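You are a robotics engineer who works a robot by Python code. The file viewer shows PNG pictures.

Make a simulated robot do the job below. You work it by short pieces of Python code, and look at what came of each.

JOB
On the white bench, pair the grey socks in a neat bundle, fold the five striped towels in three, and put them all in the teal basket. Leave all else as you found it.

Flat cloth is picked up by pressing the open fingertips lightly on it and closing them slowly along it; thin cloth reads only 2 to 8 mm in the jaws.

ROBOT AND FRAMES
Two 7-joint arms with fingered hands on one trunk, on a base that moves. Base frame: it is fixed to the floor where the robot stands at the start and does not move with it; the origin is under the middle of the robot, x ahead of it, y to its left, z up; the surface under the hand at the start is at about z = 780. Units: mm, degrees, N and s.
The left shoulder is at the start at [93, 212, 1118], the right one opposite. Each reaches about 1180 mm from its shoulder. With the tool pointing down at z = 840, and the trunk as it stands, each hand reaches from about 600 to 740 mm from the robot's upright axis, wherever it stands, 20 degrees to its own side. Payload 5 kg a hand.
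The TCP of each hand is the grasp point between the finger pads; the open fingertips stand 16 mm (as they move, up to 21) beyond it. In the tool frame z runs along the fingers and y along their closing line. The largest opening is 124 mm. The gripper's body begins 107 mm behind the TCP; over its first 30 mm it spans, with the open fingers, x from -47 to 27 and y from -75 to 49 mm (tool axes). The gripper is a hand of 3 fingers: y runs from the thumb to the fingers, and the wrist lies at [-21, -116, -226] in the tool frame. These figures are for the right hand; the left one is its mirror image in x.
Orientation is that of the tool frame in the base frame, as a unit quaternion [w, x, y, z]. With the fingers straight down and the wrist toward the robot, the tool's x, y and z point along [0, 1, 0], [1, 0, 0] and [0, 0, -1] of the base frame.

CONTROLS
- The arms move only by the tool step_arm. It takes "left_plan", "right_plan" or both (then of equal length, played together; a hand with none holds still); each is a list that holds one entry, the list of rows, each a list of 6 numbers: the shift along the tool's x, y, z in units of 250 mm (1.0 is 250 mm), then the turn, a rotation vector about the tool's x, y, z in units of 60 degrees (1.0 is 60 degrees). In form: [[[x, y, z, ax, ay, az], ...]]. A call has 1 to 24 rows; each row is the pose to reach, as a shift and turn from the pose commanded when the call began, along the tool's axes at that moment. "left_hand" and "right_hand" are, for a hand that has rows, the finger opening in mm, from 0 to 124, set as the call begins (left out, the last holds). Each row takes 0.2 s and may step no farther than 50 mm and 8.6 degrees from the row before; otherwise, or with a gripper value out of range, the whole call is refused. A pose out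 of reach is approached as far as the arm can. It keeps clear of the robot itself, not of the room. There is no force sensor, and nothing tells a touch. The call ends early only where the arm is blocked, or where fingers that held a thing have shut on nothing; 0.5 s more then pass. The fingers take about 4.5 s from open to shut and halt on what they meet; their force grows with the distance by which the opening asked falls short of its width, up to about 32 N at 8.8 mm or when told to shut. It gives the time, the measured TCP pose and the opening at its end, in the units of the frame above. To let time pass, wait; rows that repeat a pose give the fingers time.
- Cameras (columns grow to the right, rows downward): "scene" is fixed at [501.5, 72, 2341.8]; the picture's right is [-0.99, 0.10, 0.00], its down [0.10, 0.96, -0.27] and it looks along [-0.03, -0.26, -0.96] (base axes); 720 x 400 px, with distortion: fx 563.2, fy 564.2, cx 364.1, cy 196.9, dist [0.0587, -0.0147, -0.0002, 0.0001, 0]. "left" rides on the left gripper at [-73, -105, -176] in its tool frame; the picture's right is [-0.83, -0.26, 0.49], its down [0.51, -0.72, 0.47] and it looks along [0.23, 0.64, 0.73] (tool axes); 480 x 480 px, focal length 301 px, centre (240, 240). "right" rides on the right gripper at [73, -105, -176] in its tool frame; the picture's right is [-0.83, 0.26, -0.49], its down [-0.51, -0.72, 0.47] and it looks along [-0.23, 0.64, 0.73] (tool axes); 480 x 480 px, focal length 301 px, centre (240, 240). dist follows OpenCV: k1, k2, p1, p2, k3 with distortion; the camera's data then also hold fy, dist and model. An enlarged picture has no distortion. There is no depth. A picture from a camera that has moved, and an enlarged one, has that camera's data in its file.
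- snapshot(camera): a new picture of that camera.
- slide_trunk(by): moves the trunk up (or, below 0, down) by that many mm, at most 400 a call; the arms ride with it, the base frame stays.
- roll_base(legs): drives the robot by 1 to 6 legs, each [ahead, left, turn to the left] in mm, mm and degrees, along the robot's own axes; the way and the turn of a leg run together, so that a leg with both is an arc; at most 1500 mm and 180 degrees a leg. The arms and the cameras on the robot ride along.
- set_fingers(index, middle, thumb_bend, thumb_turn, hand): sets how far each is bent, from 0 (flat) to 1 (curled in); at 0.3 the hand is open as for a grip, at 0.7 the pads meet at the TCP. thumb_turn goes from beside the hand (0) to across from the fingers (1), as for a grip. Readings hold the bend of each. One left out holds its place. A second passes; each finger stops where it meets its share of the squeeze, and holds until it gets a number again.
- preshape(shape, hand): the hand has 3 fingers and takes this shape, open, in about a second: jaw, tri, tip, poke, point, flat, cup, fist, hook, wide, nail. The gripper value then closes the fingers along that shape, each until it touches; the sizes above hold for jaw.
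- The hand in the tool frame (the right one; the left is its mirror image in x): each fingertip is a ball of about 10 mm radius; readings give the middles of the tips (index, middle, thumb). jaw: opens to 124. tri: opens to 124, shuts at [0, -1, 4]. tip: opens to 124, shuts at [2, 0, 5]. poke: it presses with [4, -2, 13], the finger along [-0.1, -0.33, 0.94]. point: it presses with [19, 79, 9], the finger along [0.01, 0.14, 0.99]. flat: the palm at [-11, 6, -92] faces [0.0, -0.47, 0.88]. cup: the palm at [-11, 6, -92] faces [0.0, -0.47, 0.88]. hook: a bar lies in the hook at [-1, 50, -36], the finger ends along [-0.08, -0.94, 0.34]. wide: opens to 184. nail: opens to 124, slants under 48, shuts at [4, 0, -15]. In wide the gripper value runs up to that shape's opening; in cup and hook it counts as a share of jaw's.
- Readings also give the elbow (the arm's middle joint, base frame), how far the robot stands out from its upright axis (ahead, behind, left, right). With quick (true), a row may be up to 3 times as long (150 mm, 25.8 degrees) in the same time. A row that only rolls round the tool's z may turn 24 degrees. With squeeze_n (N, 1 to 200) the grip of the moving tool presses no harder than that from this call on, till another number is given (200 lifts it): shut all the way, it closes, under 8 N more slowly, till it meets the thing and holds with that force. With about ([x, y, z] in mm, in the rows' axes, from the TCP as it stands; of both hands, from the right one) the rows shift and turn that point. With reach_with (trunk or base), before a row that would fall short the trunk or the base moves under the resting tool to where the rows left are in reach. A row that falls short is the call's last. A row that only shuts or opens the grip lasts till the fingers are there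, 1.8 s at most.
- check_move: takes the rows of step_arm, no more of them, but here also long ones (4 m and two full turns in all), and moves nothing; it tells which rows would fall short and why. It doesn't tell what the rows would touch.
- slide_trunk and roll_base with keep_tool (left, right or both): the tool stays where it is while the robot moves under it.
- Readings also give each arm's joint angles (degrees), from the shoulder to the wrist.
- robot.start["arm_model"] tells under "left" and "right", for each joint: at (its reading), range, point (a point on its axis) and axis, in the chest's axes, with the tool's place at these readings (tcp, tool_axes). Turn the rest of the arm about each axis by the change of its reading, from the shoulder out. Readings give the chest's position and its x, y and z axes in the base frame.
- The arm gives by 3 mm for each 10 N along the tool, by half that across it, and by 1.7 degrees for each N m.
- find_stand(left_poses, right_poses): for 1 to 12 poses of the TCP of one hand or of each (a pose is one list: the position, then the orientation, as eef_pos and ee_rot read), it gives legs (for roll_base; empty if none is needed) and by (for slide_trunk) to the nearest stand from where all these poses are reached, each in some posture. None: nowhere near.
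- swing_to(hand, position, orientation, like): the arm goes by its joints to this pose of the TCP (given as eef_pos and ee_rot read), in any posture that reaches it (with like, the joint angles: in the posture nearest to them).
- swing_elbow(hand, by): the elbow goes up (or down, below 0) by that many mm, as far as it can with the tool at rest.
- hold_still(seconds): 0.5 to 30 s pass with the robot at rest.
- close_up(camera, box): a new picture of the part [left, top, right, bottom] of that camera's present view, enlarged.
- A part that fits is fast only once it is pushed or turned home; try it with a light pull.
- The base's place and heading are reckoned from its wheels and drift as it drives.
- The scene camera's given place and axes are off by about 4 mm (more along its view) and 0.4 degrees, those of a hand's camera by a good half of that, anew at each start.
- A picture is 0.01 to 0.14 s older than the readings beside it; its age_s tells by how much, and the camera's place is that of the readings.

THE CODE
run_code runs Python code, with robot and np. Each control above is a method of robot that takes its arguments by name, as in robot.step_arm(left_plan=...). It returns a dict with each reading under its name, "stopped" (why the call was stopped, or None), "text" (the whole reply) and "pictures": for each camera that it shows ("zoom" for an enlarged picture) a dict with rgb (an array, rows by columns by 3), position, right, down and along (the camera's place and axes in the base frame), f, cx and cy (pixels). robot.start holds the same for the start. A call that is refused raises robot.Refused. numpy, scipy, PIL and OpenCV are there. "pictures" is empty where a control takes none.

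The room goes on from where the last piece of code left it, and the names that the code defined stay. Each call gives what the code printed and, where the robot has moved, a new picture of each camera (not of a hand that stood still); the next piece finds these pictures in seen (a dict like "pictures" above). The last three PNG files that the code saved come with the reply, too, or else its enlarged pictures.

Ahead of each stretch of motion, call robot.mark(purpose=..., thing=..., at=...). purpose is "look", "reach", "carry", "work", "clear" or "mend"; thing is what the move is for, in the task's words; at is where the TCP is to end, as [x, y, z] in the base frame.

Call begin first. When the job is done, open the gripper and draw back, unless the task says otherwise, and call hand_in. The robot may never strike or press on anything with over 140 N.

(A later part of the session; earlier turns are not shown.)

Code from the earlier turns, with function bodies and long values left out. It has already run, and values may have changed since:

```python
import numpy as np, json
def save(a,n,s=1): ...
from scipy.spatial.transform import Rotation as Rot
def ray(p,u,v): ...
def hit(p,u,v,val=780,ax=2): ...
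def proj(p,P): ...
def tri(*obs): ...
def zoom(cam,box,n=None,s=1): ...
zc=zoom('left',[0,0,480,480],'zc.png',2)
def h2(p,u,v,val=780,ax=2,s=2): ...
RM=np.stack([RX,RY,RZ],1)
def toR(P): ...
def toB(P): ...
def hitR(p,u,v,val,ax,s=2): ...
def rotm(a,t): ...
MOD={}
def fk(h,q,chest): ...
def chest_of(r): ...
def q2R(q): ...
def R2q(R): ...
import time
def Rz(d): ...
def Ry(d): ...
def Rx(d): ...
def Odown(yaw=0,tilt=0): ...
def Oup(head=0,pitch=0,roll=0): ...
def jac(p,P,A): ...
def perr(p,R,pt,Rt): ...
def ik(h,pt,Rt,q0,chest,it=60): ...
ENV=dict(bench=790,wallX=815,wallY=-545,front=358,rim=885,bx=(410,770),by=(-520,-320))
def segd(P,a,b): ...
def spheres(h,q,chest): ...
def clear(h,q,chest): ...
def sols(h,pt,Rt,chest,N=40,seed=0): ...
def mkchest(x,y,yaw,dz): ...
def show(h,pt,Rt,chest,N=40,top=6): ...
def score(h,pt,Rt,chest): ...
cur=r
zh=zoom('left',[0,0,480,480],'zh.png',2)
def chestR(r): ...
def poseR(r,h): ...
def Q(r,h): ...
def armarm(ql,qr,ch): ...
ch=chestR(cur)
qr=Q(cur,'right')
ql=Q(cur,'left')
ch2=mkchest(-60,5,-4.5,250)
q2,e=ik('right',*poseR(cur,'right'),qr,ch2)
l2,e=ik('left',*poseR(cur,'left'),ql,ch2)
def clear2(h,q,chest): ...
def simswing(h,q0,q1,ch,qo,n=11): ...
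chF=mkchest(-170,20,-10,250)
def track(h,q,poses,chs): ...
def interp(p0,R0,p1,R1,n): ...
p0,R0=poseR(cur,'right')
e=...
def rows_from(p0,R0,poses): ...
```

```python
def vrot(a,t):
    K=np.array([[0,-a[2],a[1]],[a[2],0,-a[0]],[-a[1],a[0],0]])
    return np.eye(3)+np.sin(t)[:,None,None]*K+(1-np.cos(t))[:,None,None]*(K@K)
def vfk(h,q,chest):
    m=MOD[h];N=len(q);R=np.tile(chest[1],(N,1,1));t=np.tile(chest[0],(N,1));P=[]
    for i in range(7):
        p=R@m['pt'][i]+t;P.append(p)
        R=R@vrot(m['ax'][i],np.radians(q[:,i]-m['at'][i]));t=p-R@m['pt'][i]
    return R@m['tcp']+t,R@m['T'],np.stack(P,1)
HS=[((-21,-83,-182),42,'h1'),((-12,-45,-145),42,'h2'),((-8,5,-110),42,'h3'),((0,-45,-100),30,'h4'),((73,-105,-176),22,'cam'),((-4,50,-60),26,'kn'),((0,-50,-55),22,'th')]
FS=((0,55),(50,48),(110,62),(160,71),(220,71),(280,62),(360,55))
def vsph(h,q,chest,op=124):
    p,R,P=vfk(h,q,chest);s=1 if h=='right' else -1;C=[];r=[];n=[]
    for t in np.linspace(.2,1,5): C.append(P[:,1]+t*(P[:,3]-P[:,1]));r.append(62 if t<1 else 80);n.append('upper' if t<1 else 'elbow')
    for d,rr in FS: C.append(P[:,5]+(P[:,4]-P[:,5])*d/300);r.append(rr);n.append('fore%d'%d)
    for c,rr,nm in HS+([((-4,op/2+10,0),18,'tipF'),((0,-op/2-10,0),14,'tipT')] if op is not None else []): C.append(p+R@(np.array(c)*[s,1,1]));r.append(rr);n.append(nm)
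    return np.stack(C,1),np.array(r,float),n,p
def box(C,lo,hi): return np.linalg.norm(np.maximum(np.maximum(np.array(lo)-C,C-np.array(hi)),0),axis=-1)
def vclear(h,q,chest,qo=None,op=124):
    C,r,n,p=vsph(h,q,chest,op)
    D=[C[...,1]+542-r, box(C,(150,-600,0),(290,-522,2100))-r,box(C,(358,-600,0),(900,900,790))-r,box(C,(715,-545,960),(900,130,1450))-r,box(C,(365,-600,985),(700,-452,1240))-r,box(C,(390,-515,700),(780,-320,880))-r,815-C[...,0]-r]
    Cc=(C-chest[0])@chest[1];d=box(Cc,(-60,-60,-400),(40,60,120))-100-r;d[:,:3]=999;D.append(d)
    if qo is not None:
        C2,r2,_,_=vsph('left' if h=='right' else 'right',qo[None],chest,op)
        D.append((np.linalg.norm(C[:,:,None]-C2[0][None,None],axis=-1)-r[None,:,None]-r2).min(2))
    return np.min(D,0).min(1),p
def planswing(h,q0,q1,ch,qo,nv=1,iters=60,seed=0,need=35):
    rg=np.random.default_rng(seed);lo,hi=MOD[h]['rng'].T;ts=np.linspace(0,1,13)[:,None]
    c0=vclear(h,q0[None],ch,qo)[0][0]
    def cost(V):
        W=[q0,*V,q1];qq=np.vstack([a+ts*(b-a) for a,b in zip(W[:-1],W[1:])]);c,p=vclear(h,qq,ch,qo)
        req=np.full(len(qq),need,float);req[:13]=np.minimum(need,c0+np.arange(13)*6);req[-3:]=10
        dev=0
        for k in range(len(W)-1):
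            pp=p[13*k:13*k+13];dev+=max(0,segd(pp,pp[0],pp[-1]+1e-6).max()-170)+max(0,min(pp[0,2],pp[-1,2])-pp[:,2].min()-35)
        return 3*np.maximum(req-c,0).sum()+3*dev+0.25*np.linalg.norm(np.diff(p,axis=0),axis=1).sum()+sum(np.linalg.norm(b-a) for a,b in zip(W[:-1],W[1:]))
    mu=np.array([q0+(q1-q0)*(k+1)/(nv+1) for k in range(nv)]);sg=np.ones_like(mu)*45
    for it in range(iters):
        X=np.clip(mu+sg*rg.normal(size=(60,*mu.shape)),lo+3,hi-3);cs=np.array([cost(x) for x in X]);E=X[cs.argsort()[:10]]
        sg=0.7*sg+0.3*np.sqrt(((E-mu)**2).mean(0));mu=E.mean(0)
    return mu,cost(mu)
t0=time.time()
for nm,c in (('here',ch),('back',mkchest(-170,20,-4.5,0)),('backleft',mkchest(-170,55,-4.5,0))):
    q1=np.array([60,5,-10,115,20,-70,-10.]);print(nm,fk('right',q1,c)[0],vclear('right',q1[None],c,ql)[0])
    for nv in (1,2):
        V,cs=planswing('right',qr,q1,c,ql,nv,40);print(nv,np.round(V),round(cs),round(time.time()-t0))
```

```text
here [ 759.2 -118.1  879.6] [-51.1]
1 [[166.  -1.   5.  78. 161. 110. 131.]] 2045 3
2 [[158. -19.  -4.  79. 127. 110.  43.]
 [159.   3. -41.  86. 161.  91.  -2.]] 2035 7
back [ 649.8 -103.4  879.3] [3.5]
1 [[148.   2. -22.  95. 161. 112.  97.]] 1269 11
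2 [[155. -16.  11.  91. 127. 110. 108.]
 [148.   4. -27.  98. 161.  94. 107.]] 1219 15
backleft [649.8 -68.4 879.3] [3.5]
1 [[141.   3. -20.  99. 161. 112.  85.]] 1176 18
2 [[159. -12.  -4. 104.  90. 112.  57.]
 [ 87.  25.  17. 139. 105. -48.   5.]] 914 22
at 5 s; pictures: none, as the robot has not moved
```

```python
cB=mkchest(-170,55,-4.5,0);cU=mkchest(-170,55,-4.5,250)
pk,Rk,_,_=fk('right',qr,cB)
T=track('right',qr,[(pk,Rk)]*10,[mkchest(-170,55,-4.5,25*(i+1)) for i in range(10)]);qk=T[-1][0];print('keep',np.round(qk),[round(e) for q,e in T])
T=track('right',qr,[(pk+[0,0,25*(i+1)],Rk) for i in range(10)],[mkchest(-170,55,-4.5,25*(i+1)) for i in range(10)]);qrd=T[-1][0];print('ride',np.round(qrd),[round(e) for q,e in T])
qlp,e=ik('left',np.array([660,-200,930.]),Odown(-60),[75,11,-76,65,70,-48,-10],cU);print(qlp,e)
qe,e=ik('right',np.array([450,-170,960.]),Odown(35),[25,4,-8,110,35,-95,-30],cU);print(qe,e,vclear('right',qe[None],cU,qlp)[0])
for nm,q0 in (('keep',qk),('ride',qrd)):
  for nv,sd in ((1,0),(1,1),(2,0),(2,1),(2,2)):
    V,cs=planswing('right',q0,qe,cU,qlp,nv,60,sd);print(nm,nv,np.round(V).tolist(),round(cs))
```

```text
keep [121. -23.  68. 122.  94. 111.  84.] [0, 0, 0, 0, 0, 0, 0, 0, 0, 0]
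ride [148. -21.  74.  93.  78. 108. 104.] [0, 0, 0, 0, 0, 0, 0, 0, 0, 0]
[ 75.8   9.1 -77.4  64.7  66.8 -50.4  -2.6] 0.014837153180821978
[ 21.6  10.2   0.3 119.3  32.6 -98.  -24.8] 0.20188805189169018 [33.2]
keep 1 [[66.0, -20.0, -5.0, 124.0, 148.0, 99.0, 62.0]] 794
keep 1 [[65.0, -20.0, -5.0, 124.0, 147.0, 100.0, 59.0]] 794
keep 2 [[53.0, -20.0, 7.0, 109.0, 70.0, 96.0, 49.0], [-11.0, 17.0, 12.0, 134.0, 48.0, -19.0, 7.0]] 555
keep 2 [[50.0, -20.0, 6.0, 109.0, 72.0, 96.0, 47.0], [-5.0, 14.0, 13.0, 129.0, 53.0, -31.0, 2.0]] 557
keep 2 [[51.0, -20.0, 5.0, 113.0, 73.0, 96.0, 49.0], [-12.0, 18.0, 12.0, 132.0, 53.0, -14.0, 6.0]] 555
ride 1 [[71.0, -20.0, -5.0, 119.0, 147.0, 92.0, 64.0]] 821
ride 1 [[74.0, -20.0, -4.0, 115.0, 145.0, 89.0, 67.0]] 821
ride 2 [[77.0, -20.0, 14.0, 95.0, 60.0, 102.0, 57.0], [-11.0, 12.0, 10.0, 140.0, 28.0, -24.0, 7.0]] 617
ride 2 [[86.0, -20.0, 9.0, 81.0, 62.0, 98.0, 65.0], [36.0, 10.0, 31.0, 135.0, 21.0, -73.0, 14.0]] 691
ride 2 [[99.0, -20.0, 17.0, 111.0, 127.0, 112.0, 64.0], [71.0, -15.0, -3.0, 122.0, 159.0, 86.0, 28.0]] 804
at 5 s; pictures: none, as the robot has not moved
```

```python
def brief(r):
    global cur
    cur=r
    print('t',r['time_s'],'stopped:',r['stopped'],'| base',r['robot x, y, heading'],'trunk',r['trunk travel left (down, up)'])
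    for h in ('left','right'):
        p,R=poseR(r,h);print(' ',h,'pR',p,'z',np.round(R[:,2],2).tolist(),'y',np.round(R[:,1],2).tolist(),'open',r[h+'_opening'],'q',np.round(Q(r,h)).astype(int),'elb',np.round(toR(r[h+'_elbow'])))
robot.mark(purpose='reach',thing='grey socks',at=[428,8,979])
r=robot.roll_base(legs=[[-110,52,0]]);brief(r)
L2=robot.snapshot(camera='left')['pictures']['left']
if not r['stopped']:
    r=robot.slide_trunk(by=250,keep_tool='both');brief(r);print(r['text'])
```

```text
t 6.5 stopped: None | base [-169.0, 50.6, -0.2] trunk [-309.0, 255.0]
  left pR [428.9 -24.8 979.1] z [0.01, 0.01, -1.0] y [1.0, -0.08, 0.01] open 123.6 q [134  30 -87 129  64 -96  97] elb [ 386.  442. 1193.]
  right pR [ 302.1 -424.6 1447.8] z [-0.0, -0.01, -1.0] y [1.0, -0.08, 0.0] open 123.9 q [169 -19  66  94  81 115 101] elb [ 241.  -56. 1452.]
t 10.9 stopped: None | base [-169.1, 50.6, -0.2] trunk [-559.0, 5.0]
  left pR [426.3 -24.5 975.9] z [-0.0, 0.0, -1.0] y [1.0, -0.08, -0.0] open 123.6 q [  98   26 -112  115   41  -75  103] elb [ 317.  418. 1359.]
  right pR [ 302.1 -424.2 1445.2] z [-0.0, -0.0, -1.0] y [1.0, -0.08, -0.0] open 123.9 q [117 -24  70 116 100 108  92] elb [ 260.  -21. 1533.]
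time_s: 10.9
left_eef_pos: [426.9, 9.0, 975.9]
left_ee_rot: [-0.002, 0.707, 0.707, 0.001]
left_opening: 123.6
left_shape: jaw
left_bend: [0.3, 0.3, 0.3, 0.97]
left_fingertips: [[-8.9, 70.9, 4.6], [15.8, 71.7, 5.0], [-0.1, -72.7, 1.6]]
left_joint angles: [97.6, 26.0, -112.2, 114.9, 41.4, -74.9, 102.9]
left_elbow: [283.0, 441.9, 1358.9]
right_eef_pos: [334.5, -399.2, 1445.2]
right_ee_rot: [0.0, 0.706, 0.708, -0.003]
right_opening: 123.9
right_shape: jaw
right_bend: [0.3, 0.3, 0.3, 0.97]
right_fingertips: [[8.8, 71.1, 4.5], [-16.1, 72.3, 5.1], [0.1, -72.0, 1.7]]
right_joint angles: [116.9, -23.5, 69.7, 115.9, 99.6, 108.4, 91.8]
right_elbow: [261.1, -1.0, 1533.1]
trunk travel left (down, up): [-559.0, 5.0]
robot x, y, heading: [-169.1, 50.6, -0.2]
stands out: [690.0, 260.0, 470.0, 520.0]
chest position: [-182.9, 52.1, 1377.7]
chest axes: [[0.9903, -0.0025, -0.1386], [0.0025, 1.0, 0.0002], [0.1386, -0.0005, 0.9904]]
at 11 s; pictures: scene, right, left
```

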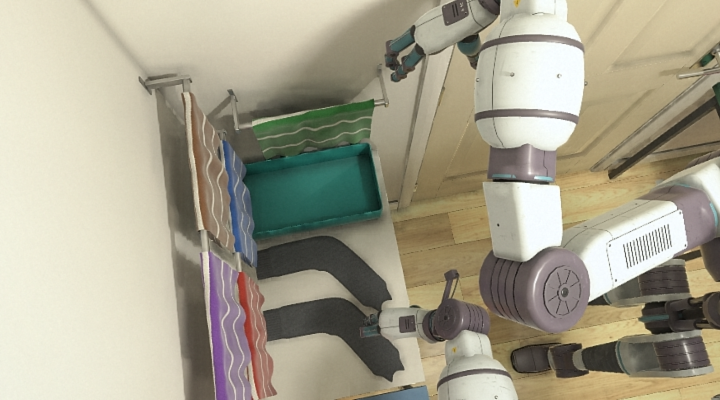

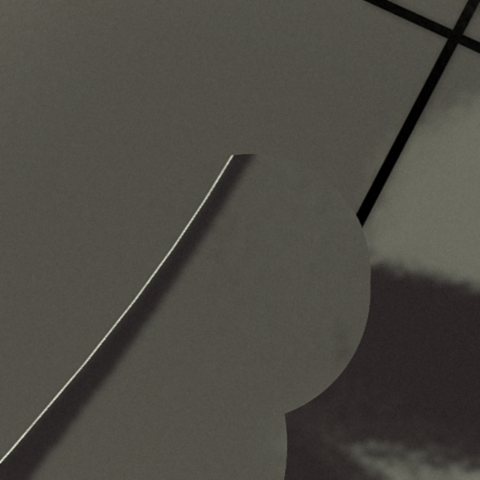

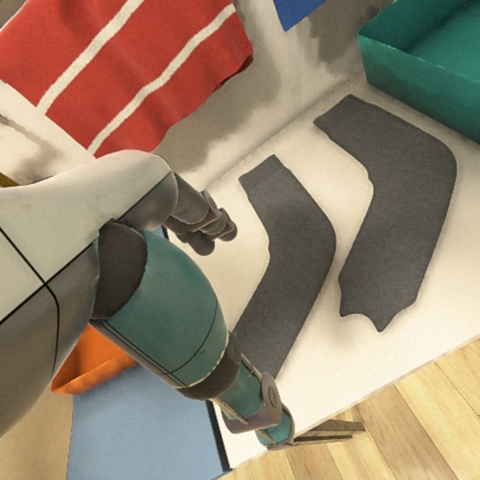

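```python
S2=seen['scene'];L3=seen['left']
zj=zoom('scene',[200,228,500,395],'zj.png',2)
zk=zoom('left',[0,0,480,480],'zk.png',2)
zl=zoom('scene',[200,60,500,250],'zl.png',2)
for z in (zj,zk,zl): print(z['rgb'].shape,z['f'],z['cx'],z['cy'])
```

```text
(399, 720, 3) 1355.5 393.5 -74.4
(480, 480, 3) 301.1 240.0 240.0
(399, 720, 3) 1186.7 389.3 286.9
at 11 s; pictures: zj.png, zk.png, zl.png
```

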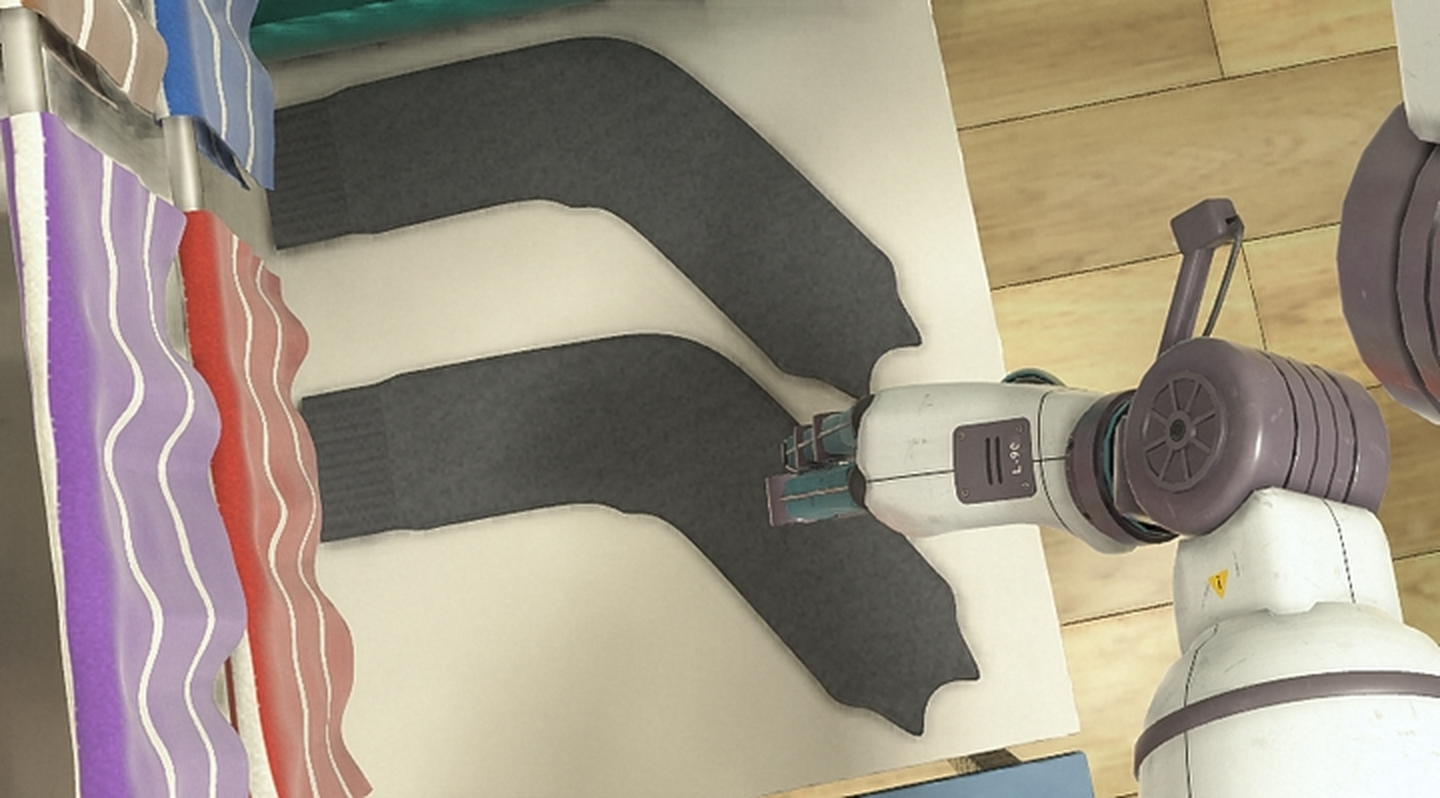

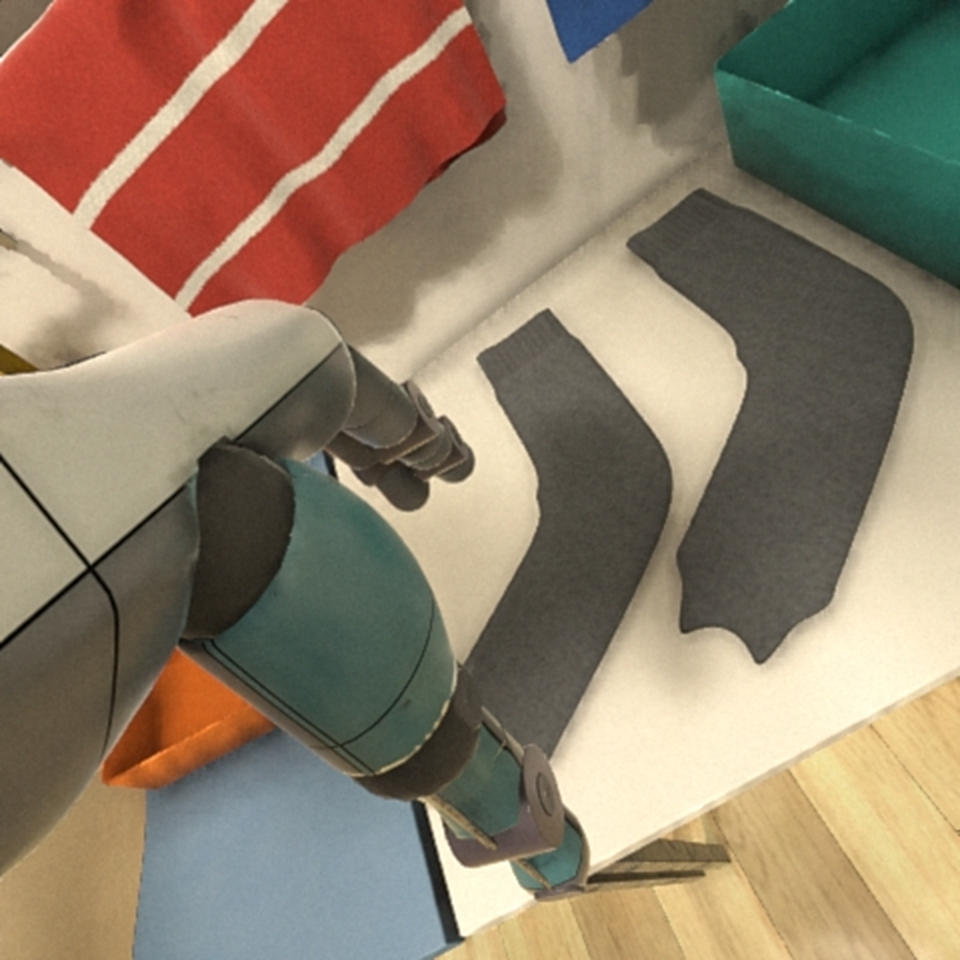

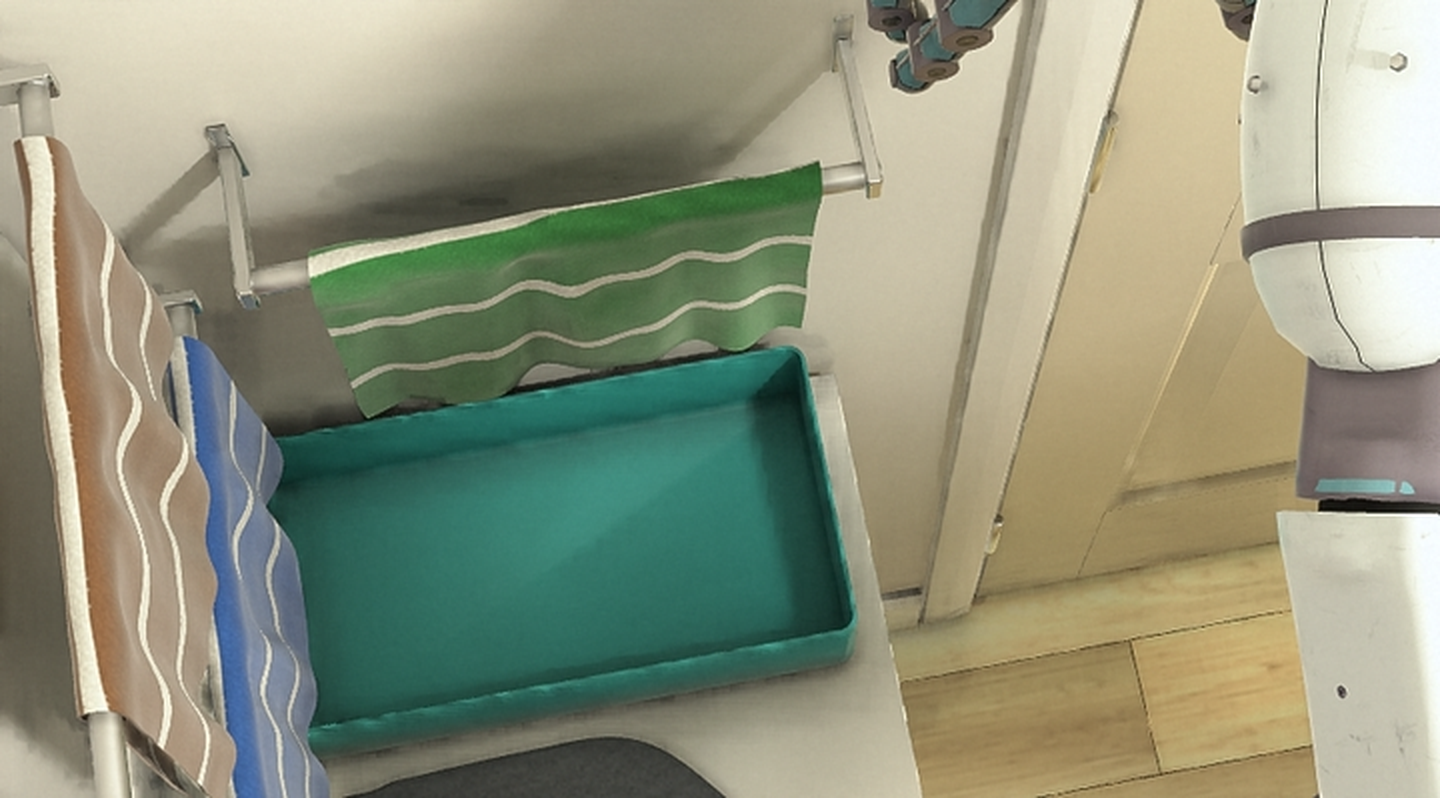

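```python
OB={'Rc1':[(zc,669,407),(zh,634,356),(zk,626,243),(zj,277,249)],
'Rc2':[(zc,762,341),(zh,716,296),(zk,700,189)],
'Lc1':[(zc,572,478),(zh,546,425),(zk,549,308),(zj,302,398)],
'Lc2':[(zc,485,533),(zk,477,357),(zj,322,542)],
'toeA':[(zh,797,948),(zk,761,662),(zj,920,344)],
'toeB':[(zh,702,883),(zk,682,631)],
'blue':[(zc,617,243),(zh,572,191),(zk,571,62),(zj,273,189)],
'red':[(zc,527,295),(zh,495,240),(zk,506,103),(zj,279,277)],
'rim':[(zc,792,215),(zh,738,177),(zk,717,67)],
'base':[(zc,805,318),(zh,755,272),(zk,736,165)],
'corner':[(zk,462,938),(zj,1080,730)]}
for n,o in OB.items():
    oo=[(p,u/2,v/2) for p,u,v in o];hh=[x for x in oo if x[0] is not zj]
    s='%-7s'%n
    if len(hh)>1: X,e=tri(*hh);s+=' hand %s %s'%(toR(X),e)
    if len(hh)<len(oo): X,e=tri(*oo);s+=' all %s %s'%(toR(X),e)
    print(s)
# where the scene camera sees the hands
for h in ('left','right'):
    p=np.array(cur[h+'_eef_pos']);R=q2R(cur[h+'_ee_rot'])
    print(h,[ (proj(zj if h=='left' else zl,p+R@np.array(t))*2)[0] for t in cur[h+'_fingertips']])
print('cam',proj(zj,L3['position'])*2)
```

```text
Rc1     hand [ 755.7 -211.8  804.8] [0.1, 0.7, 0.6] all [ 755.4 -210.   805. ] [1.9, 2.2, 1.3, 5.2]
Rc2     hand [ 764.1 -288.4  797.3] [1.1, 0.5, 0.6]
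Lc1     hand [ 756.2 -127.5  797.9] [0.6, 1.0, 0.3] all [ 754.5 -125.8  799.2] [2.3, 1.4, 1.8, 5.2]
Lc2     hand [756.9 -50.3 801.9] [0.2, 0.2] all [754.4 -47.4 803. ] [3.7, 3.0, 6.7]
toeA    hand [413.7 -97.  794.7] [0.1, 0.1] all [411.6 -94.4 794.6] [3.3, 3.4, 6.7]
toeB    hand [449.4 -71.3 794.2] [0.5, 0.5]
blue    hand [ 727.3 -216.3  968.2] [0.6, 0.6, 0.9] all [ 726.5 -214.5  968.6] [2.2, 1.8, 0.8, 4.5]
red     hand [ 727.8 -168.8  974.3] [0.8, 1.4, 0.6] all [ 729.  -167.8  973.5] [1.5, 1.5, 1.4, 3.2]
rim     hand [ 764.1 -323.8  879.1] [0.8, 1.2, 0.4]
base    hand [ 757.  -317.8  801. ] [0.2, 0.7, 0.6]
corner  all [364.2 128.7 786.2] [4.0, 4.0]
left [array([780. , 445.5]), array([783.3, 496.7]), array([1071. ,  433.6])]
right [array([896.8,  63.1]), array([887.1,  10.6]), array([1233.3,    8.9])]
cam [[1160.3  231. ]]
at 11 s; pictures: none, as the robot has not moved
```

```python
from scipy.interpolate import PchipInterpolator
CMD={h:poseR(cur,h) for h in ('left','right')}
def resync(hs=('left','right')):
    for h in hs: CMD[h]=poseR(cur,h)
def path(ways,step=40,ang=7,ease=True,start=None):
    """ways: {hand:[(p,R),...]} same count; smooth path from CMD; returns {hand:[poses]}"""
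    W={h:[(start or CMD)[h]]+[(np.array(p,float),R) for p,R in w] for h,w in ways.items()};n=len(next(iter(W.values())))
    seg=[max(max(np.linalg.norm(w[i+1][0]-w[i][0])/step,np.degrees(Rot.from_matrix(w[i+1][1]@w[i][1].T).magnitude())/ang) for w in W.values())+1e-3 for i in range(n-1)]
    s=np.r_[0,np.cumsum(seg)];N=max(1,int(np.ceil(s[-1])))+(2 if ease and s[-1]>2 else 0)
    while True:
        v=np.ones(N)
        if ease and N>4: v[0]=v[-1]=.35;v[1]=v[-2]=.75
        ss=np.cumsum(v)/v.sum()*s[-1];out={};ok=True
        for h,w in W.items():
            P=PchipInterpolator(s,np.array([a[0] for a in w]))(ss);Rs=[]
            for x in ss:
                i=min(np.searchsorted(s,x-1e-9)-1,n-2);i=max(i,0);t=(x-s[i])/(s[i+1]-s[i])
                Rs.append(Rot.from_rotvec(Rot.from_matrix(w[i+1][1]@w[i][1].T).as_rotvec()*t).as_matrix()@w[i][1])
            out[h]=list(zip(P,Rs));pr=w[0]
            for a in out[h]:
                if np.linalg.norm(a[0]-pr[0])>min(49,step*1.25) or np.degrees(Rot.from_matrix(a[1]@pr[1].T).magnitude())>8.3: ok=False
                pr=a
        if ok: return out
        N+=1
def sim(PP,op=124,every=3,q0=None,ch=None):
    ch=ch or chestR(cur);q=dict(q0) if q0 else {h:Q(cur,h) for h in ('left','right')};n=len(next(iter(PP.values())))
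    for i in range(n):
        es={}
        for h in PP: q[h],es[h]=ik(h,PP[h][i][0],PP[h][i][1],q[h],ch)
        if i%every==every-1 or i==n-1:
            for h in PP: print(i,h[0],np.round(PP[h][i][0]),np.round(q[h]).astype(int),'e',round(es[h]),'elb',np.round(fk(h,q[h],ch)[2][3]),clear2(h,q[h],ch),armarm(q['left'],q['right'],ch)[0])
    return q
def chk(PP):
    n=len(next(iter(PP.values())));idx=np.unique(np.round(np.linspace(0,n-1,min(n,24))).astype(int))
    print(robot.check_move(**{h+'_plan':[rows_from(*CMD[h],[PP[h][i] for i in idx])] for h in PP})['text'])
def run(PP,hands={},quiet=False,**kw):
    global cur
    n=len(next(iter(PP.values())));k=int(np.ceil(n/24));idx=np.array_split(np.arange(n),k)
    for j,ii in enumerate(idx):
        a={h+'_plan':[rows_from(*CMD[h],[PP[h][i] for i in ii])] for h in PP}
        if j==0: a.update({h+'_hand':float(v) for h,v in hands.items()})
        r=robot.step_arm(**a,**kw);cur=r
        for h in PP: CMD[h]=PP[h][ii[-1]]
        far=[h for h in PP if np.linalg.norm(poseR(r,h)[0]-CMD[h][0])>15]
        if r['stopped'] or far:
            print('!!',r['text']);resync(list(PP));brief(r);raise RuntimeError('stopped')
    if not quiet: brief(r)
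    return r
def mark(purpose,thing,p): robot.mark(purpose=purpose,thing=thing,at=[float(round(v)) for v in toB(p)])
def swing(h,q,ch=None):
    p,R,_,_=fk(h,np.array(q,float),chestR(cur))
    r=robot.swing_to(hand=h,position=toB(p).tolist(),orientation=R2q(RM@R),like=[float(v) for v in q]);brief(r);resync([h]);return r
ch=chestR(cur);print(ch)
RLs=Ry(-8)@Odown(-75)
print(RLs[:,2])
PL=path({'left':[((560,-140,950),Odown(-40)),((670,-245,880),RLs)]})
qq=sim(PL);chk(PL)
qe,e=ik('right',np.array([450,-180,930.]),Odown(45),[25,4,-8,110,35,-95,-30],ch);print(qe,e,vclear('right',qe[None],ch,qq['left'])[0])
for nv,sd in ((1,0),(2,0),(2,1),(2,2)):
    V,cs=planswing('right',Q(cur,'right'),qe,ch,qq['left'],nv,70,sd,need=45);print(nv,np.round(V).tolist(),round(cs))
```

```text
(array([-178.2,   66.3, 1377.7]), array([[ 1. ,  0.1,  0.1],
       [-0.1,  1. , -0. ],
       [-0.1,  0. ,  1. ]]))
[ 0.1  0.  -1. ]
2 l [480. -69. 970.] [  98   23 -112  105   44  -61   88] e 0 elb [ 324.  393. 1363.] (152, 'towF', 'tip') 186
5 l [ 550. -131.  953.] [  98   16 -114   87   56  -41   60] e 0 elb [ 334.  337. 1360.] (94, 'towF', 'tip') 202
8 l [ 612. -189.  925.] [  95    6 -116   66   83  -27   18] e 0 elb [ 336.  258. 1333.] (58, 'towF', 'kn') 192
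11 l [ 664. -239.  886.] [  82   -6 -100   34  107  -36  -41] e 0 elb [ 304.  158. 1242.] (15, 'towF', 'h3') 185
12 l [ 670. -245.  880.] [ 81  -9 -97  27 109 -38 -50] e 0 elb [ 293.  130. 1233.] (10, 'towF', 'h3') 178
every row is in reach
left fingertips at the last pose, as now bent (base frame): [[706.0, -261.0, 882.0], [730.0, -254.0, 885.0], [667.0, -124.0, 880.0]]
[ 26.1  12.5  -0.1 105.6  39.8 -94.9 -36.8] 0.00045736113033294803 [27.6]
1 [[93.0, -20.0, 22.0, 99.0, 150.0, 101.0, 61.0]] 976
2 [[94.0, -20.0, 0.0, 102.0, 68.0, 101.0, 37.0], [59.0, 16.0, 38.0, 141.0, 50.0, -62.0, -22.0]] 838
2 [[97.0, -18.0, 2.0, 84.0, 68.0, 92.0, 58.0], [65.0, 13.0, 38.0, 139.0, 40.0, -78.0, -11.0]] 859
2 [[93.0, -20.0, -2.0, 102.0, 70.0, 100.0, 44.0], [57.0, 18.0, 38.0, 141.0, 51.0, -58.0, -19.0]] 836
at 11 s; pictures: scene
```

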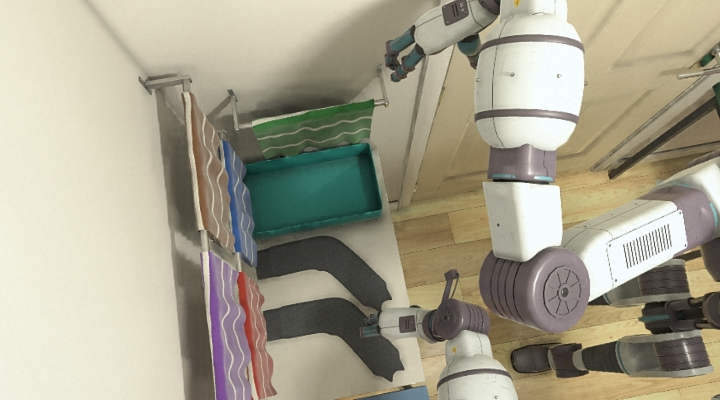

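```python
def mkchest(x,y,yaw,dz):
    bow=34.6-dz*0.1064
    return np.array([x,y,0])+Rz(yaw)@np.array([76-dz*.36,0,1129+dz]),Rz(yaw)@Ry(bow)
ENV.update(bench=792)
KEY=[('sock far','left',(690,-249,805),RLs),('sock near','right',(470,-160,805),Odown(50)),('sock fold','right',(735,-85,830),Odown(0,20)),
  ('red L','left',(715,50,990),Oup(0,40)),('red R','right',(715,-140,990),Oup(0,40)),
  ('blue L','left',(715,-245,990),Oup(0,30)),('blue R','right',(715,-430,990),Oup(0,30)),
  ('green L','left',(635,-440,1040),Oup(-90,30)),('green R','right',(425,-440,1040),Oup(-90,30)),
  ('pull L','left',(400,50,1250),Oup(0,-10)),('pull R','right',(400,-140,1250),Oup(0,-10)),
  ('fold L','left',(545,25,825),Oup(-90,-45)),('fold R','right',(355,25,825),Oup(-90,-45)),
  ('hang L','left',(545,-100,1210),Oup(-90,-15)),('hang R','right',(355,-100,1210),Oup(-90,-30)),
  ('bask R','right',(490,-415,815),Odown(0)),('bask R2','right',(490,-415,815),Oup(0,-55))]
ST=[(-100,0,-5,250),(-100,30,-15,250),(-140,30,-15,250),(-160,50,-15,200),(-170,60,-15,150),(-60,30,-15,250)]
print(' '*10,ST)
for nm,h,pt,R in KEY: print('%-10s'%nm,[score(h,pt,R,mkchest(*s)) for s in ST])
qlnow=Q(cur,'left')
for tg in ((380,-230,950),(400,-280,1020)):
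  qe,e=ik('right',np.array(tg,float),Odown(30),[15,4,-8,120,35,-95,-30],ch);print(qe,e,vclear('right',qe[None],ch,qlnow)[0])
  for nv,sd in ((1,0),(2,0),(2,1)):
    V,cs=planswing('right',Q(cur,'right'),qe,ch,qlnow,nv,70,sd,need=45);print(nv,np.round(V).tolist(),round(cs))
```

```text
[(-100, 0, -5, 250), (-100, 30, -15, 250), (-140, 30, -15, 250), (-160, 50, -15, 200), (-170, 60, -15, 150), (-60, 30, -15, 250)]
sock far   [' 13/26', ' 13/28', ' 13/30', ' 13/29', ' 13/27', ' 13/40']
sock near  [' 48/ 4', ' 48/ 4', ' 48/ 4', ' 48/ 6', ' 48/11', ' 48/ 4']
sock fold  [' 41/40', ' 41/34', ' 41/30', ' 41/33', ' 41/37', ' 41/37']
red L      [' 79/45', ' 81/43', ' 81/43', ' 71/37', ' 68/28', ' 77/44']
red R      [' 61/43', ' 78/37', ' 81/33', ' 72/36', ' 60/31', ' 70/40']
blue L     [' 44/21', ' 44/25', ' 44/26', ' 44/26', ' 44/28', ' 44/25']
blue R     [' 17/27', ' 17/30', ' 17/32', ' 17/31', '  8/25', ' 17/29']
green L    [' 62/23', ' 62/26', ' 62/25', ' 62/28', ' 62/30', ' 62/29']
green R    [' 62/20', ' 62/18', ' 62/19', ' 62/21', ' 62/19', ' 62/20']
pull L     ['none', 'none', 'none', '364/ 1', '364/ 3', 'none']
pull R     ['none', 'none', ' 32/ 0', ' 15/ 0', ' -2/ 0', 'none']
fold L     [' 25/42', ' 25/44', ' 25/44', ' 25/39', ' 25/33', ' 25/39']
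fold R     [' 25/34', ' 25/28', ' 25/27', ' 25/30', ' 25/27', ' 25/29']
hang L     [' 93/38', ' 93/33', ' 93/39', ' 93/36', ' 93/31', ' 93/27']
hang R     [' 62/ 3', ' 71/ 2', ' 81/ 2', ' 86/ 1', ' 89/ 2', ' 64/ 3']
bask R     [' 33/ 4', ' 33/ 3', ' 33/ 3', ' 33/ 8', ' 33/15', ' 33/ 2']
bask R2    [' -4/ 5', ' -4/ 6', ' -4/ 7', ' -4/ 5', ' -4/ 3', ' -4/ 4']
[ 17.7  12.9   7.4 118.7  34.9 -97.2 -26.5] 0.0017336617383046824 [100.2]
1 [[94.0, 1.0, -5.0, 74.0, 156.0, 112.0, 111.0]] 830
2 [[93.0, -8.0, 1.0, 85.0, 84.0, 111.0, 69.0], [38.0, 29.0, -11.0, 108.0, 53.0, 34.0, 25.0]] 696
2 [[94.0, -7.0, -4.0, 74.0, 82.0, 109.0, 70.0], [36.0, 26.0, 6.0, 118.0, 44.0, -12.0, 8.0]] 711
[  25.7   16.2   11.1  116.7   39.5 -104.5  -26.1] 0.009034226324139371 [55.3]
1 [[99.0, -3.0, -3.0, 69.0, 141.0, 112.0, 96.0]] 790
2 [[94.0, -9.0, -2.0, 77.0, 76.0, 108.0, 65.0], [36.0, 29.0, 8.0, 123.0, 43.0, -25.0, 2.0]] 700
2 [[94.0, -8.0, -3.0, 75.0, 80.0, 108.0, 69.0], [37.0, 27.0, 4.0, 116.0, 47.0, -15.0, 12.0]] 697
at 11 s; pictures: none, as the robot has not moved
```

```python
v1=np.array([94,-9,-2,78,78,108,66.]);v2=np.array([36,24,6,120,44,-30,2.])
simswing('right',Q(cur,'right'),v1,ch,qlnow,7);print();simswing('right',v1,v2,ch,qlnow,11)
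p2,R2,_,_=fk('right',v2,ch);print(R2)
PR=path({'right':[((420,-200,930),Odown(40))]},start={'right':(p2,R2)})
sim(PR,q0={'left':qlnow,'right':v2})
```

```text
0.0 tcp [ 302. -424. 1445.] dev 0 wr [ 186. -436. 1671.] elb [ 260.  -21. 1533.] (31, 'wall', 'fore0') (184, 'fore160', 'elbow')
  0.2 tcp [ 293. -455. 1505.] dev 51 wr [ 204. -413. 1739.] elb [ 271.  -38. 1513.] (47, 'wall', 'h3') (172, 'fore110', 'elbow')
  0.3 tcp [ 288. -466. 1568.] dev 86 wr [ 232. -370. 1797.] elb [ 281.  -54. 1490.] (35, 'wall', 'tip') (158, 'fore0', 'elbow')
  0.5 tcp [ 289. -458. 1629.] dev 101 wr [ 273. -310. 1836.] elb [ 289.  -69. 1465.] (38, 'wall', 'tip') (137, 'fore0', 'elbow')
  0.7 tcp [ 301. -428. 1684.] dev 93 wr [ 326. -239. 1852.] elb [ 296.  -83. 1438.] (59, 'wall', 'tip') (115, 'fore0', 'elbow')
  0.8 tcp [ 325. -381. 1726.] dev 59 wr [ 389. -162. 1838.] elb [ 300.  -96. 1409.] (95, 'wall', 'tip') (93, 'fore0', 'elbow')
  1.0 tcp [ 360. -318. 1749.] dev 0 wr [ 457.  -87. 1793.] elb [ 303. -109. 1378.] (146, 'wall', 'tip') (72, 'fore0', 'elbow')

  0.0 tcp [ 360. -318. 1749.] dev 0 wr [ 457.  -87. 1793.] elb [ 303. -109. 1378.] (146, 'wall', 'tip') (72, 'fore0', 'elbow')
  0.1 tcp [ 362. -362. 1761.] dev 45 wr [ 469. -132. 1740.] elb [ 302. -137. 1330.] (93, 'wall', 'tip') (53, 'fore0', 'elbow')
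  0.2 tcp [ 364. -386. 1774.] dev 72 wr [ 473. -173. 1687.] elb [ 295. -164. 1281.] (60, 'wall', 'tip') (46, 'cam', 'elbow')
  0.3 tcp [ 373. -391. 1784.] dev 82 wr [ 470. -210. 1634.] elb [ 281. -191. 1234.] (49, 'wall', 'tip') (31, 'cam', 'elbow')
  0.4 tcp [ 389. -381. 1786.] dev 78 wr [ 460. -243. 1584.] elb [ 261. -218. 1189.] (58, 'wall', 'tip') (39, 'cam', 'elbow')
  0.5 tcp [ 414. -358. 1774.] dev 72 wr [ 444. -272. 1537.] elb [ 235. -244. 1147.] (82, 'wall', 'tip') (69, 'cam', 'elbow')
  0.6 tcp [ 447. -330. 1744.] dev 75 wr [ 423. -295. 1493.] elb [ 204. -269. 1109.] (104, 'towG', 'fore220') (110, 'cam', 'elbow')
  0.7 tcp [ 481. -301. 1694.] dev 78 wr [ 398. -315. 1454.] elb [ 169. -293. 1075.] (85, 'towG', 'fore220') (142, 'cam', 'fore280')
  0.8 tcp [ 511. -278. 1624.] dev 70 wr [ 370. -329. 1419.] elb [ 130. -317. 1047.] (74, 'towG', 'fore160') (160, 'cam', 'fore220')
  0.9 tcp [ 531. -264. 1538.] dev 46 wr [ 340. -339. 1388.] elb [  88. -340. 1024.] (79, 'towG', 'fore160') (180, 'cam', 'fore220')
  1.0 tcp [ 535. -263. 1442.] dev 0 wr [ 308. -345. 1362.] elb [  44. -363. 1007.] (82, 'wall', 'elbow') (198, 'cam', 'fore160')
[[-0.3  0.2  0.9]
 [ 0.9 -0.1  0.3]
 [ 0.1  1.  -0.2]]
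2 r [ 518. -254. 1366.] [ 30  31   4 122  50 -35   1] e 0 elb [  -8. -413. 1013.] (32, 'wall', 'elbow') 195
5 r [ 494. -240. 1258.] [ 25  40   1 123  56 -41  -2] e 0 elb [ -60. -465. 1035.] (-20, 'wall', 'elbow') 166
8 r [ 470. -227. 1150.] [ 23  46  -6 121  60 -49  -5] e 0 elb [ -80. -494. 1059.] (-49, 'wall', 'elbow') 138
11 r [ 445. -214. 1042.] [ 25  47 -16 118  60 -58  -7] e 0 elb [ -71. -501. 1069.] (-56, 'wall', 'elbow') 105
14 r [ 423. -202.  943.] [ 29  45 -26 112  58 -68 -10] e 0 elb [ -46. -487. 1063.] (-42, 'wall', 'elbow') 83
15 r [ 420. -200.  930.] [ 30  45 -27 111  58 -69 -10] e 0 elb [ -42. -484. 1061.] (-39, 'wall', 'elbow') 82
at 11 s; pictures: none, as the robot has not moved
```

```python
mark('reach','grey socks',(420,-220,950))
r=swing('right',v1)
for v in ([26,16,8,120,42,-60,-10],[24,14,8,118,40,-80,-20],[30,16,8,122,42,-45,-5]):
    print(v);simswing('right',Q(cur,'right'),np.array(v,float),chestR(cur),Q(cur,'left'),9)
```

```text
Traceback (most recent call last):
  File "code23", line 2, in <module>
    r=swing('right',v1)
  File "code20", line 52, in swing
    r=robot.swing_to(hand=h,position=toB(p).tolist(),orientation=R2q(RM@R),like=[float(v) for v in q]);brief(r);resync([h]);return r
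Refused: it found no way there; nothing moved
at 11 s; pictures: scene
```

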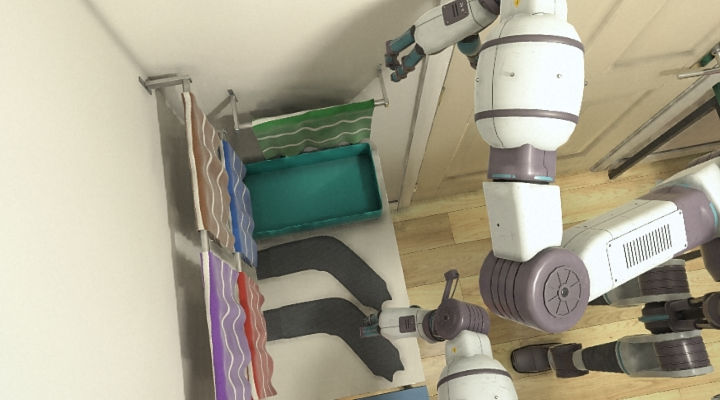

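```python
def jpath(h,qs,ch,n=400):
    qq=np.vstack([np.linspace(a,b,n) for a,b in zip(qs[:-1],qs[1:])]);p,R,_=vfk(h,qq,ch);out=[];last=0
    for i in range(len(qq)):
        if np.linalg.norm(p[i]-p[last])>42 or np.degrees(Rot.from_matrix(R[i]@R[last].T).magnitude())>7.6 or i==len(qq)-1: out.append((p[i],R[i]));last=i
    return out
q0=Q(cur,'right')
P1={'right':jpath('right',[q0,v1],ch)};print(len(P1['right']));chk(P1);sim(P1)
P2={'right':jpath('right',[q0,v1,v2],ch)};print(len(P2['right']));chk(P2);sim(P2)
```

```text
14
every row is in reach
right fingertips at the last pose, as now bent (base frame): [[414.0, -329.0, 1701.0], [429.0, -336.0, 1719.0], [342.0, -251.0, 1797.0]]
2 r [ 290. -463. 1534.] [116 -23  58 107  90 103  85] e 0 elb [ 260.  -23. 1533.] (41, 'wall', 'tip') 184
5 r [ 288. -460. 1621.] [112 -23  46  98  82  99  80] e 0 elb [ 267.  -18. 1507.] (37, 'wall', 'tip') 159
8 r [ 304. -421. 1693.] [106 -23  33  89  74  97  76] e 0 elb [ 276.  -15. 1466.] (64, 'wall', 'tip') 120
11 r [ 340. -354. 1739.] [ 99 -23  22  81  65  95  73] e 0 elb [ 282.   -8. 1417.] (117, 'wall', 'tip') 74
13 r [ 360. -318. 1749.] [ 96 -23  17  78  61  94  71] e 0 elb [ 283.   -6. 1393.] (146, 'wall', 'tip') 54
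38
right hand would fall short: row 15, 16, 17, 18, 19, 20, 21, 22, 23, 24 (row 15: joint 1, 5 at its end (1 is at the shoulder); short by 6.0 mm and 67.0 degrees; another posture of the arm reaches the last pose; with reach_with the robot looks for a place from which the rows are in reach)
right fingertips at the last pose, as now bent (base frame): [[568.0, -215.0, 1516.0], [579.0, -237.0, 1514.0], [543.0, -217.0, 1375.0]]
2 r [ 290. -463. 1534.] [116 -23  58 107  90 103  85] e 0 elb [ 260.  -23. 1533.] (41, 'wall', 'tip') 184
5 r [ 288. -460. 1621.] [112 -23  46  98  82  99  80] e 0 elb [ 267.  -18. 1507.] (37, 'wall', 'tip') 159
8 r [ 304. -421. 1693.] [106 -23  33  89  74  97  76] e 0 elb [ 276.  -15. 1466.] (64, 'wall', 'tip') 120
11 r [ 340. -354. 1739.] [ 99 -23  22  81  65  95  73] e 0 elb [ 282.   -8. 1417.] (117, 'wall', 'tip') 74
14 r [ 362. -357. 1759.] [ 90 -19  15  82  60  83  66] e 0 elb [ 291.  -38. 1350.] (98, 'wall', 'tip') 18
17 r [ 366. -389. 1777.] [ 82 -12  12  87  58  67  57] e 0 elb [ 291.  -92. 1279.] (55, 'wall', 'tip') -12
20 r [ 381. -387. 1786.] [74 -5  9 93 55 51 48] e 0 elb [ 276. -145. 1214.] (52, 'wall', 'tip') -13
23 r [ 408. -364. 1778.] [67  1  7 98 53 37 40] e 0 elb [ 249. -195. 1157.] (76, 'wall', 'tip') 20
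26 r [ 446. -330. 1744.] [ 60   7   6 103  50  22  33] e 0 elb [ 211. -243. 1108.] (116, 'wall', 'h3') 85
29 r [ 485. -298. 1687.] [ 53  13   5 108  46   9  27] e 0 elb [ 168. -285. 1070.] (88, 'towG', 'fore220') 137
32 r [ 517. -274. 1604.] [ 46  19   4 113  42  -5  22] e 0 elb [ 117. -331. 1042.] (72, 'towG', 'fore160') 169
35 r [ 535. -263. 1503.] [ 39  27   2 117  38 -18  18] e 0 elb [  58. -384. 1030.] (61, 'wall', 'elbow') 204
37 r [ 535. -263. 1442.] [ 35  32   1 120  36 -25  16] e 0 elb [  22. -416. 1031.] (29, 'wall', 'elbow') 219
at 11 s; pictures: scene
```

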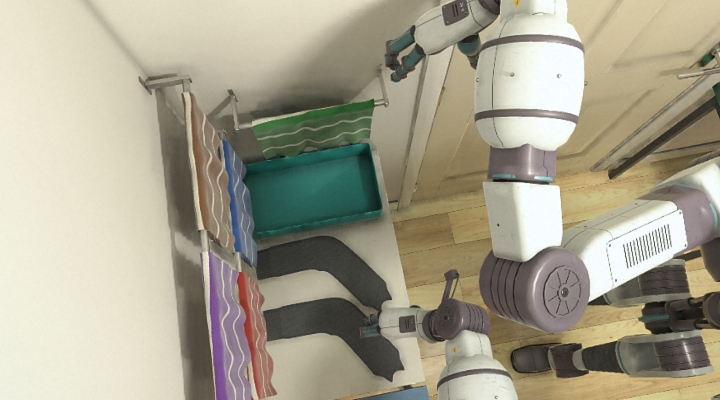

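```python
PL=path({'left':[((590,-40,880),Odown(-50))]})
sim(PL);chk(PL)
mark('reach','grey socks',(590,-40,880))
r=run(PL,hands={'left':60});print(r['left_fingertips'],r['left_bend'])
P2={'right':jpath('right',[Q(cur,'right'),v1,v2],ch)};chk(P2)
```

```text
2 l [474. -29. 948.] [  97   27 -114  107   41  -59   88] e 0 elb [ 314.  427. 1354.] (159, 'towF', 'tip') 218
5 l [542. -35. 908.] [  97   24 -119   93   50  -36   64] e 0 elb [ 319.  408. 1353.] (116, 'towF', 'tip') 263
8 l [590. -40. 880.] [ 100   18 -129   79   77  -17   32] e 0 elb [ 331.  357. 1369.] (74, 'towF', 'h3') 256
every row is in reach
left fingertips at the last pose, as now bent (base frame): [[638.0, -50.0, 881.0], [656.0, -34.0, 880.0], [544.0, 58.0, 882.0]]
t 13.3 stopped: None | base [-169.1, 50.7, -0.2] trunk [-559.0, 5.0]
  left pR [592.6 -40.1 884.7] z [0.01, -0.0, -1.0] y [0.64, -0.76, 0.01] open 60.5 q [  98   20 -125   79   75  -21   30] elb [ 329.  371. 1353.]
  right pR [ 301.9 -424.1 1448. ] z [-0.0, -0.0, -1.0] y [1.0, -0.08, -0.0] open 123.9 q [117 -24  70 116 100 108  92] elb [ 259.  -21. 1536.]
[[-7.5, 39.1, 4.7], [15.0, 38.7, 5.0], [-0.5, -41.1, 3.5]] [0.51, 0.51, 0.5, 1.0]
right hand would fall short: row 15, 16, 17, 18, 19, 20, 21, 22, 23, 24 (row 15: joint 1, 5 at its end (1 is at the shoulder); short by 6.0 mm and 67.0 degrees; another posture of the arm reaches the last pose; with reach_with the robot looks for a place from which the rows are in reach)
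right fingertips at the last pose, as now bent (base frame): [[568.0, -215.0, 1516.0], [579.0, -237.0, 1514.0], [543.0, -217.0, 1375.0]]
at 13 s; pictures: scene, left
```

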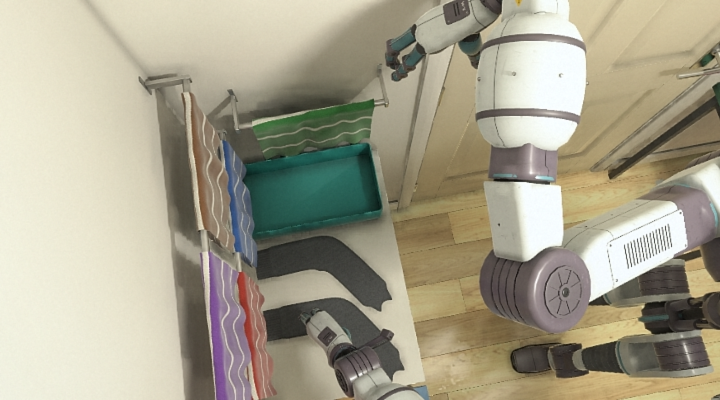

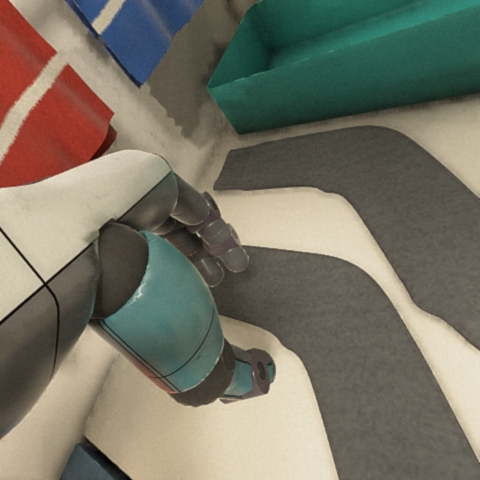

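```python
resync();ch=chestR(cur);qlnow=Q(cur,'left');L4=seen['left'];z4=zoom('left',[0,0,480,480])
for tg in ((380,-230,950),(420,-250,1050)):
  qe,e=ik('right',np.array(tg,float),Odown(30,15),[15,4,-8,120,35,-85,-30],ch);print(qe,e,vclear('right',qe[None],ch,qlnow)[0])
  for nv,sd in ((1,0),(2,0),(2,1),(2,2)):
    V,cs=planswing('right',Q(cur,'right'),qe,ch,qlnow,nv,70,sd,need=60);print(nv,np.round(V).tolist(),round(cs),[np.round(fk('right',v,ch)[0]).tolist() for v in V])
```

```text
[ 10.1  13.   12.2 121.   45.  -81.5 -31.3] 0.0032853979679416372 [89.1]
1 [[52.0, -20.0, 6.0, 86.0, 69.0, 99.0, 61.0]] 574 [[448.0, -303.0, 1331.0]]
2 [[64.0, -20.0, 15.0, 97.0, 73.0, 104.0, 63.0], [24.0, 1.0, 1.0, 105.0, 52.0, 52.0, 27.0]] 537 [[357.0, -366.0, 1412.0], [451.0, -332.0, 1332.0]]
2 [[57.0, -20.0, 6.0, 101.0, 75.0, 102.0, 56.0], [5.0, 13.0, 6.0, 119.0, 48.0, 7.0, 3.0]] 537 [[368.0, -329.0, 1402.0], [462.0, -277.0, 1189.0]]
2 [[60.0, -20.0, 10.0, 102.0, 78.0, 103.0, 62.0], [15.0, 7.0, -5.0, 108.0, 54.0, 48.0, 28.0]] 538 [[355.0, -354.0, 1399.0], [445.0, -277.0, 1269.0]]
[ 22.6  14.5  13.4 120.2  45.8 -92.4 -26.2] 0.007335441553523608 [73.]
1 [[58.0, -20.0, 6.0, 85.0, 73.0, 98.0, 64.0]] 580 [[463.0, -307.0, 1375.0]]
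2 [[72.0, -20.0, 23.0, 94.0, 75.0, 105.0, 69.0], [36.0, -16.0, 10.0, 99.0, 50.0, 56.0, 39.0]] 524 [[359.0, -398.0, 1424.0], [467.0, -342.0, 1367.0]]
2 [[60.0, -20.0, 8.0, 92.0, 71.0, 101.0, 61.0], [26.0, -3.0, 13.0, 110.0, 49.0, 9.0, 16.0]] 538 [[404.0, -328.0, 1409.0], [535.0, -330.0, 1345.0]]
2 [[59.0, -20.0, 9.0, 101.0, 76.0, 102.0, 61.0], [12.0, 9.0, 1.0, 112.0, 50.0, 29.0, 23.0]] 527 [[364.0, -346.0, 1404.0], [468.0, -282.0, 1250.0]]
at 13 s; pictures: 037_zoom.png
```

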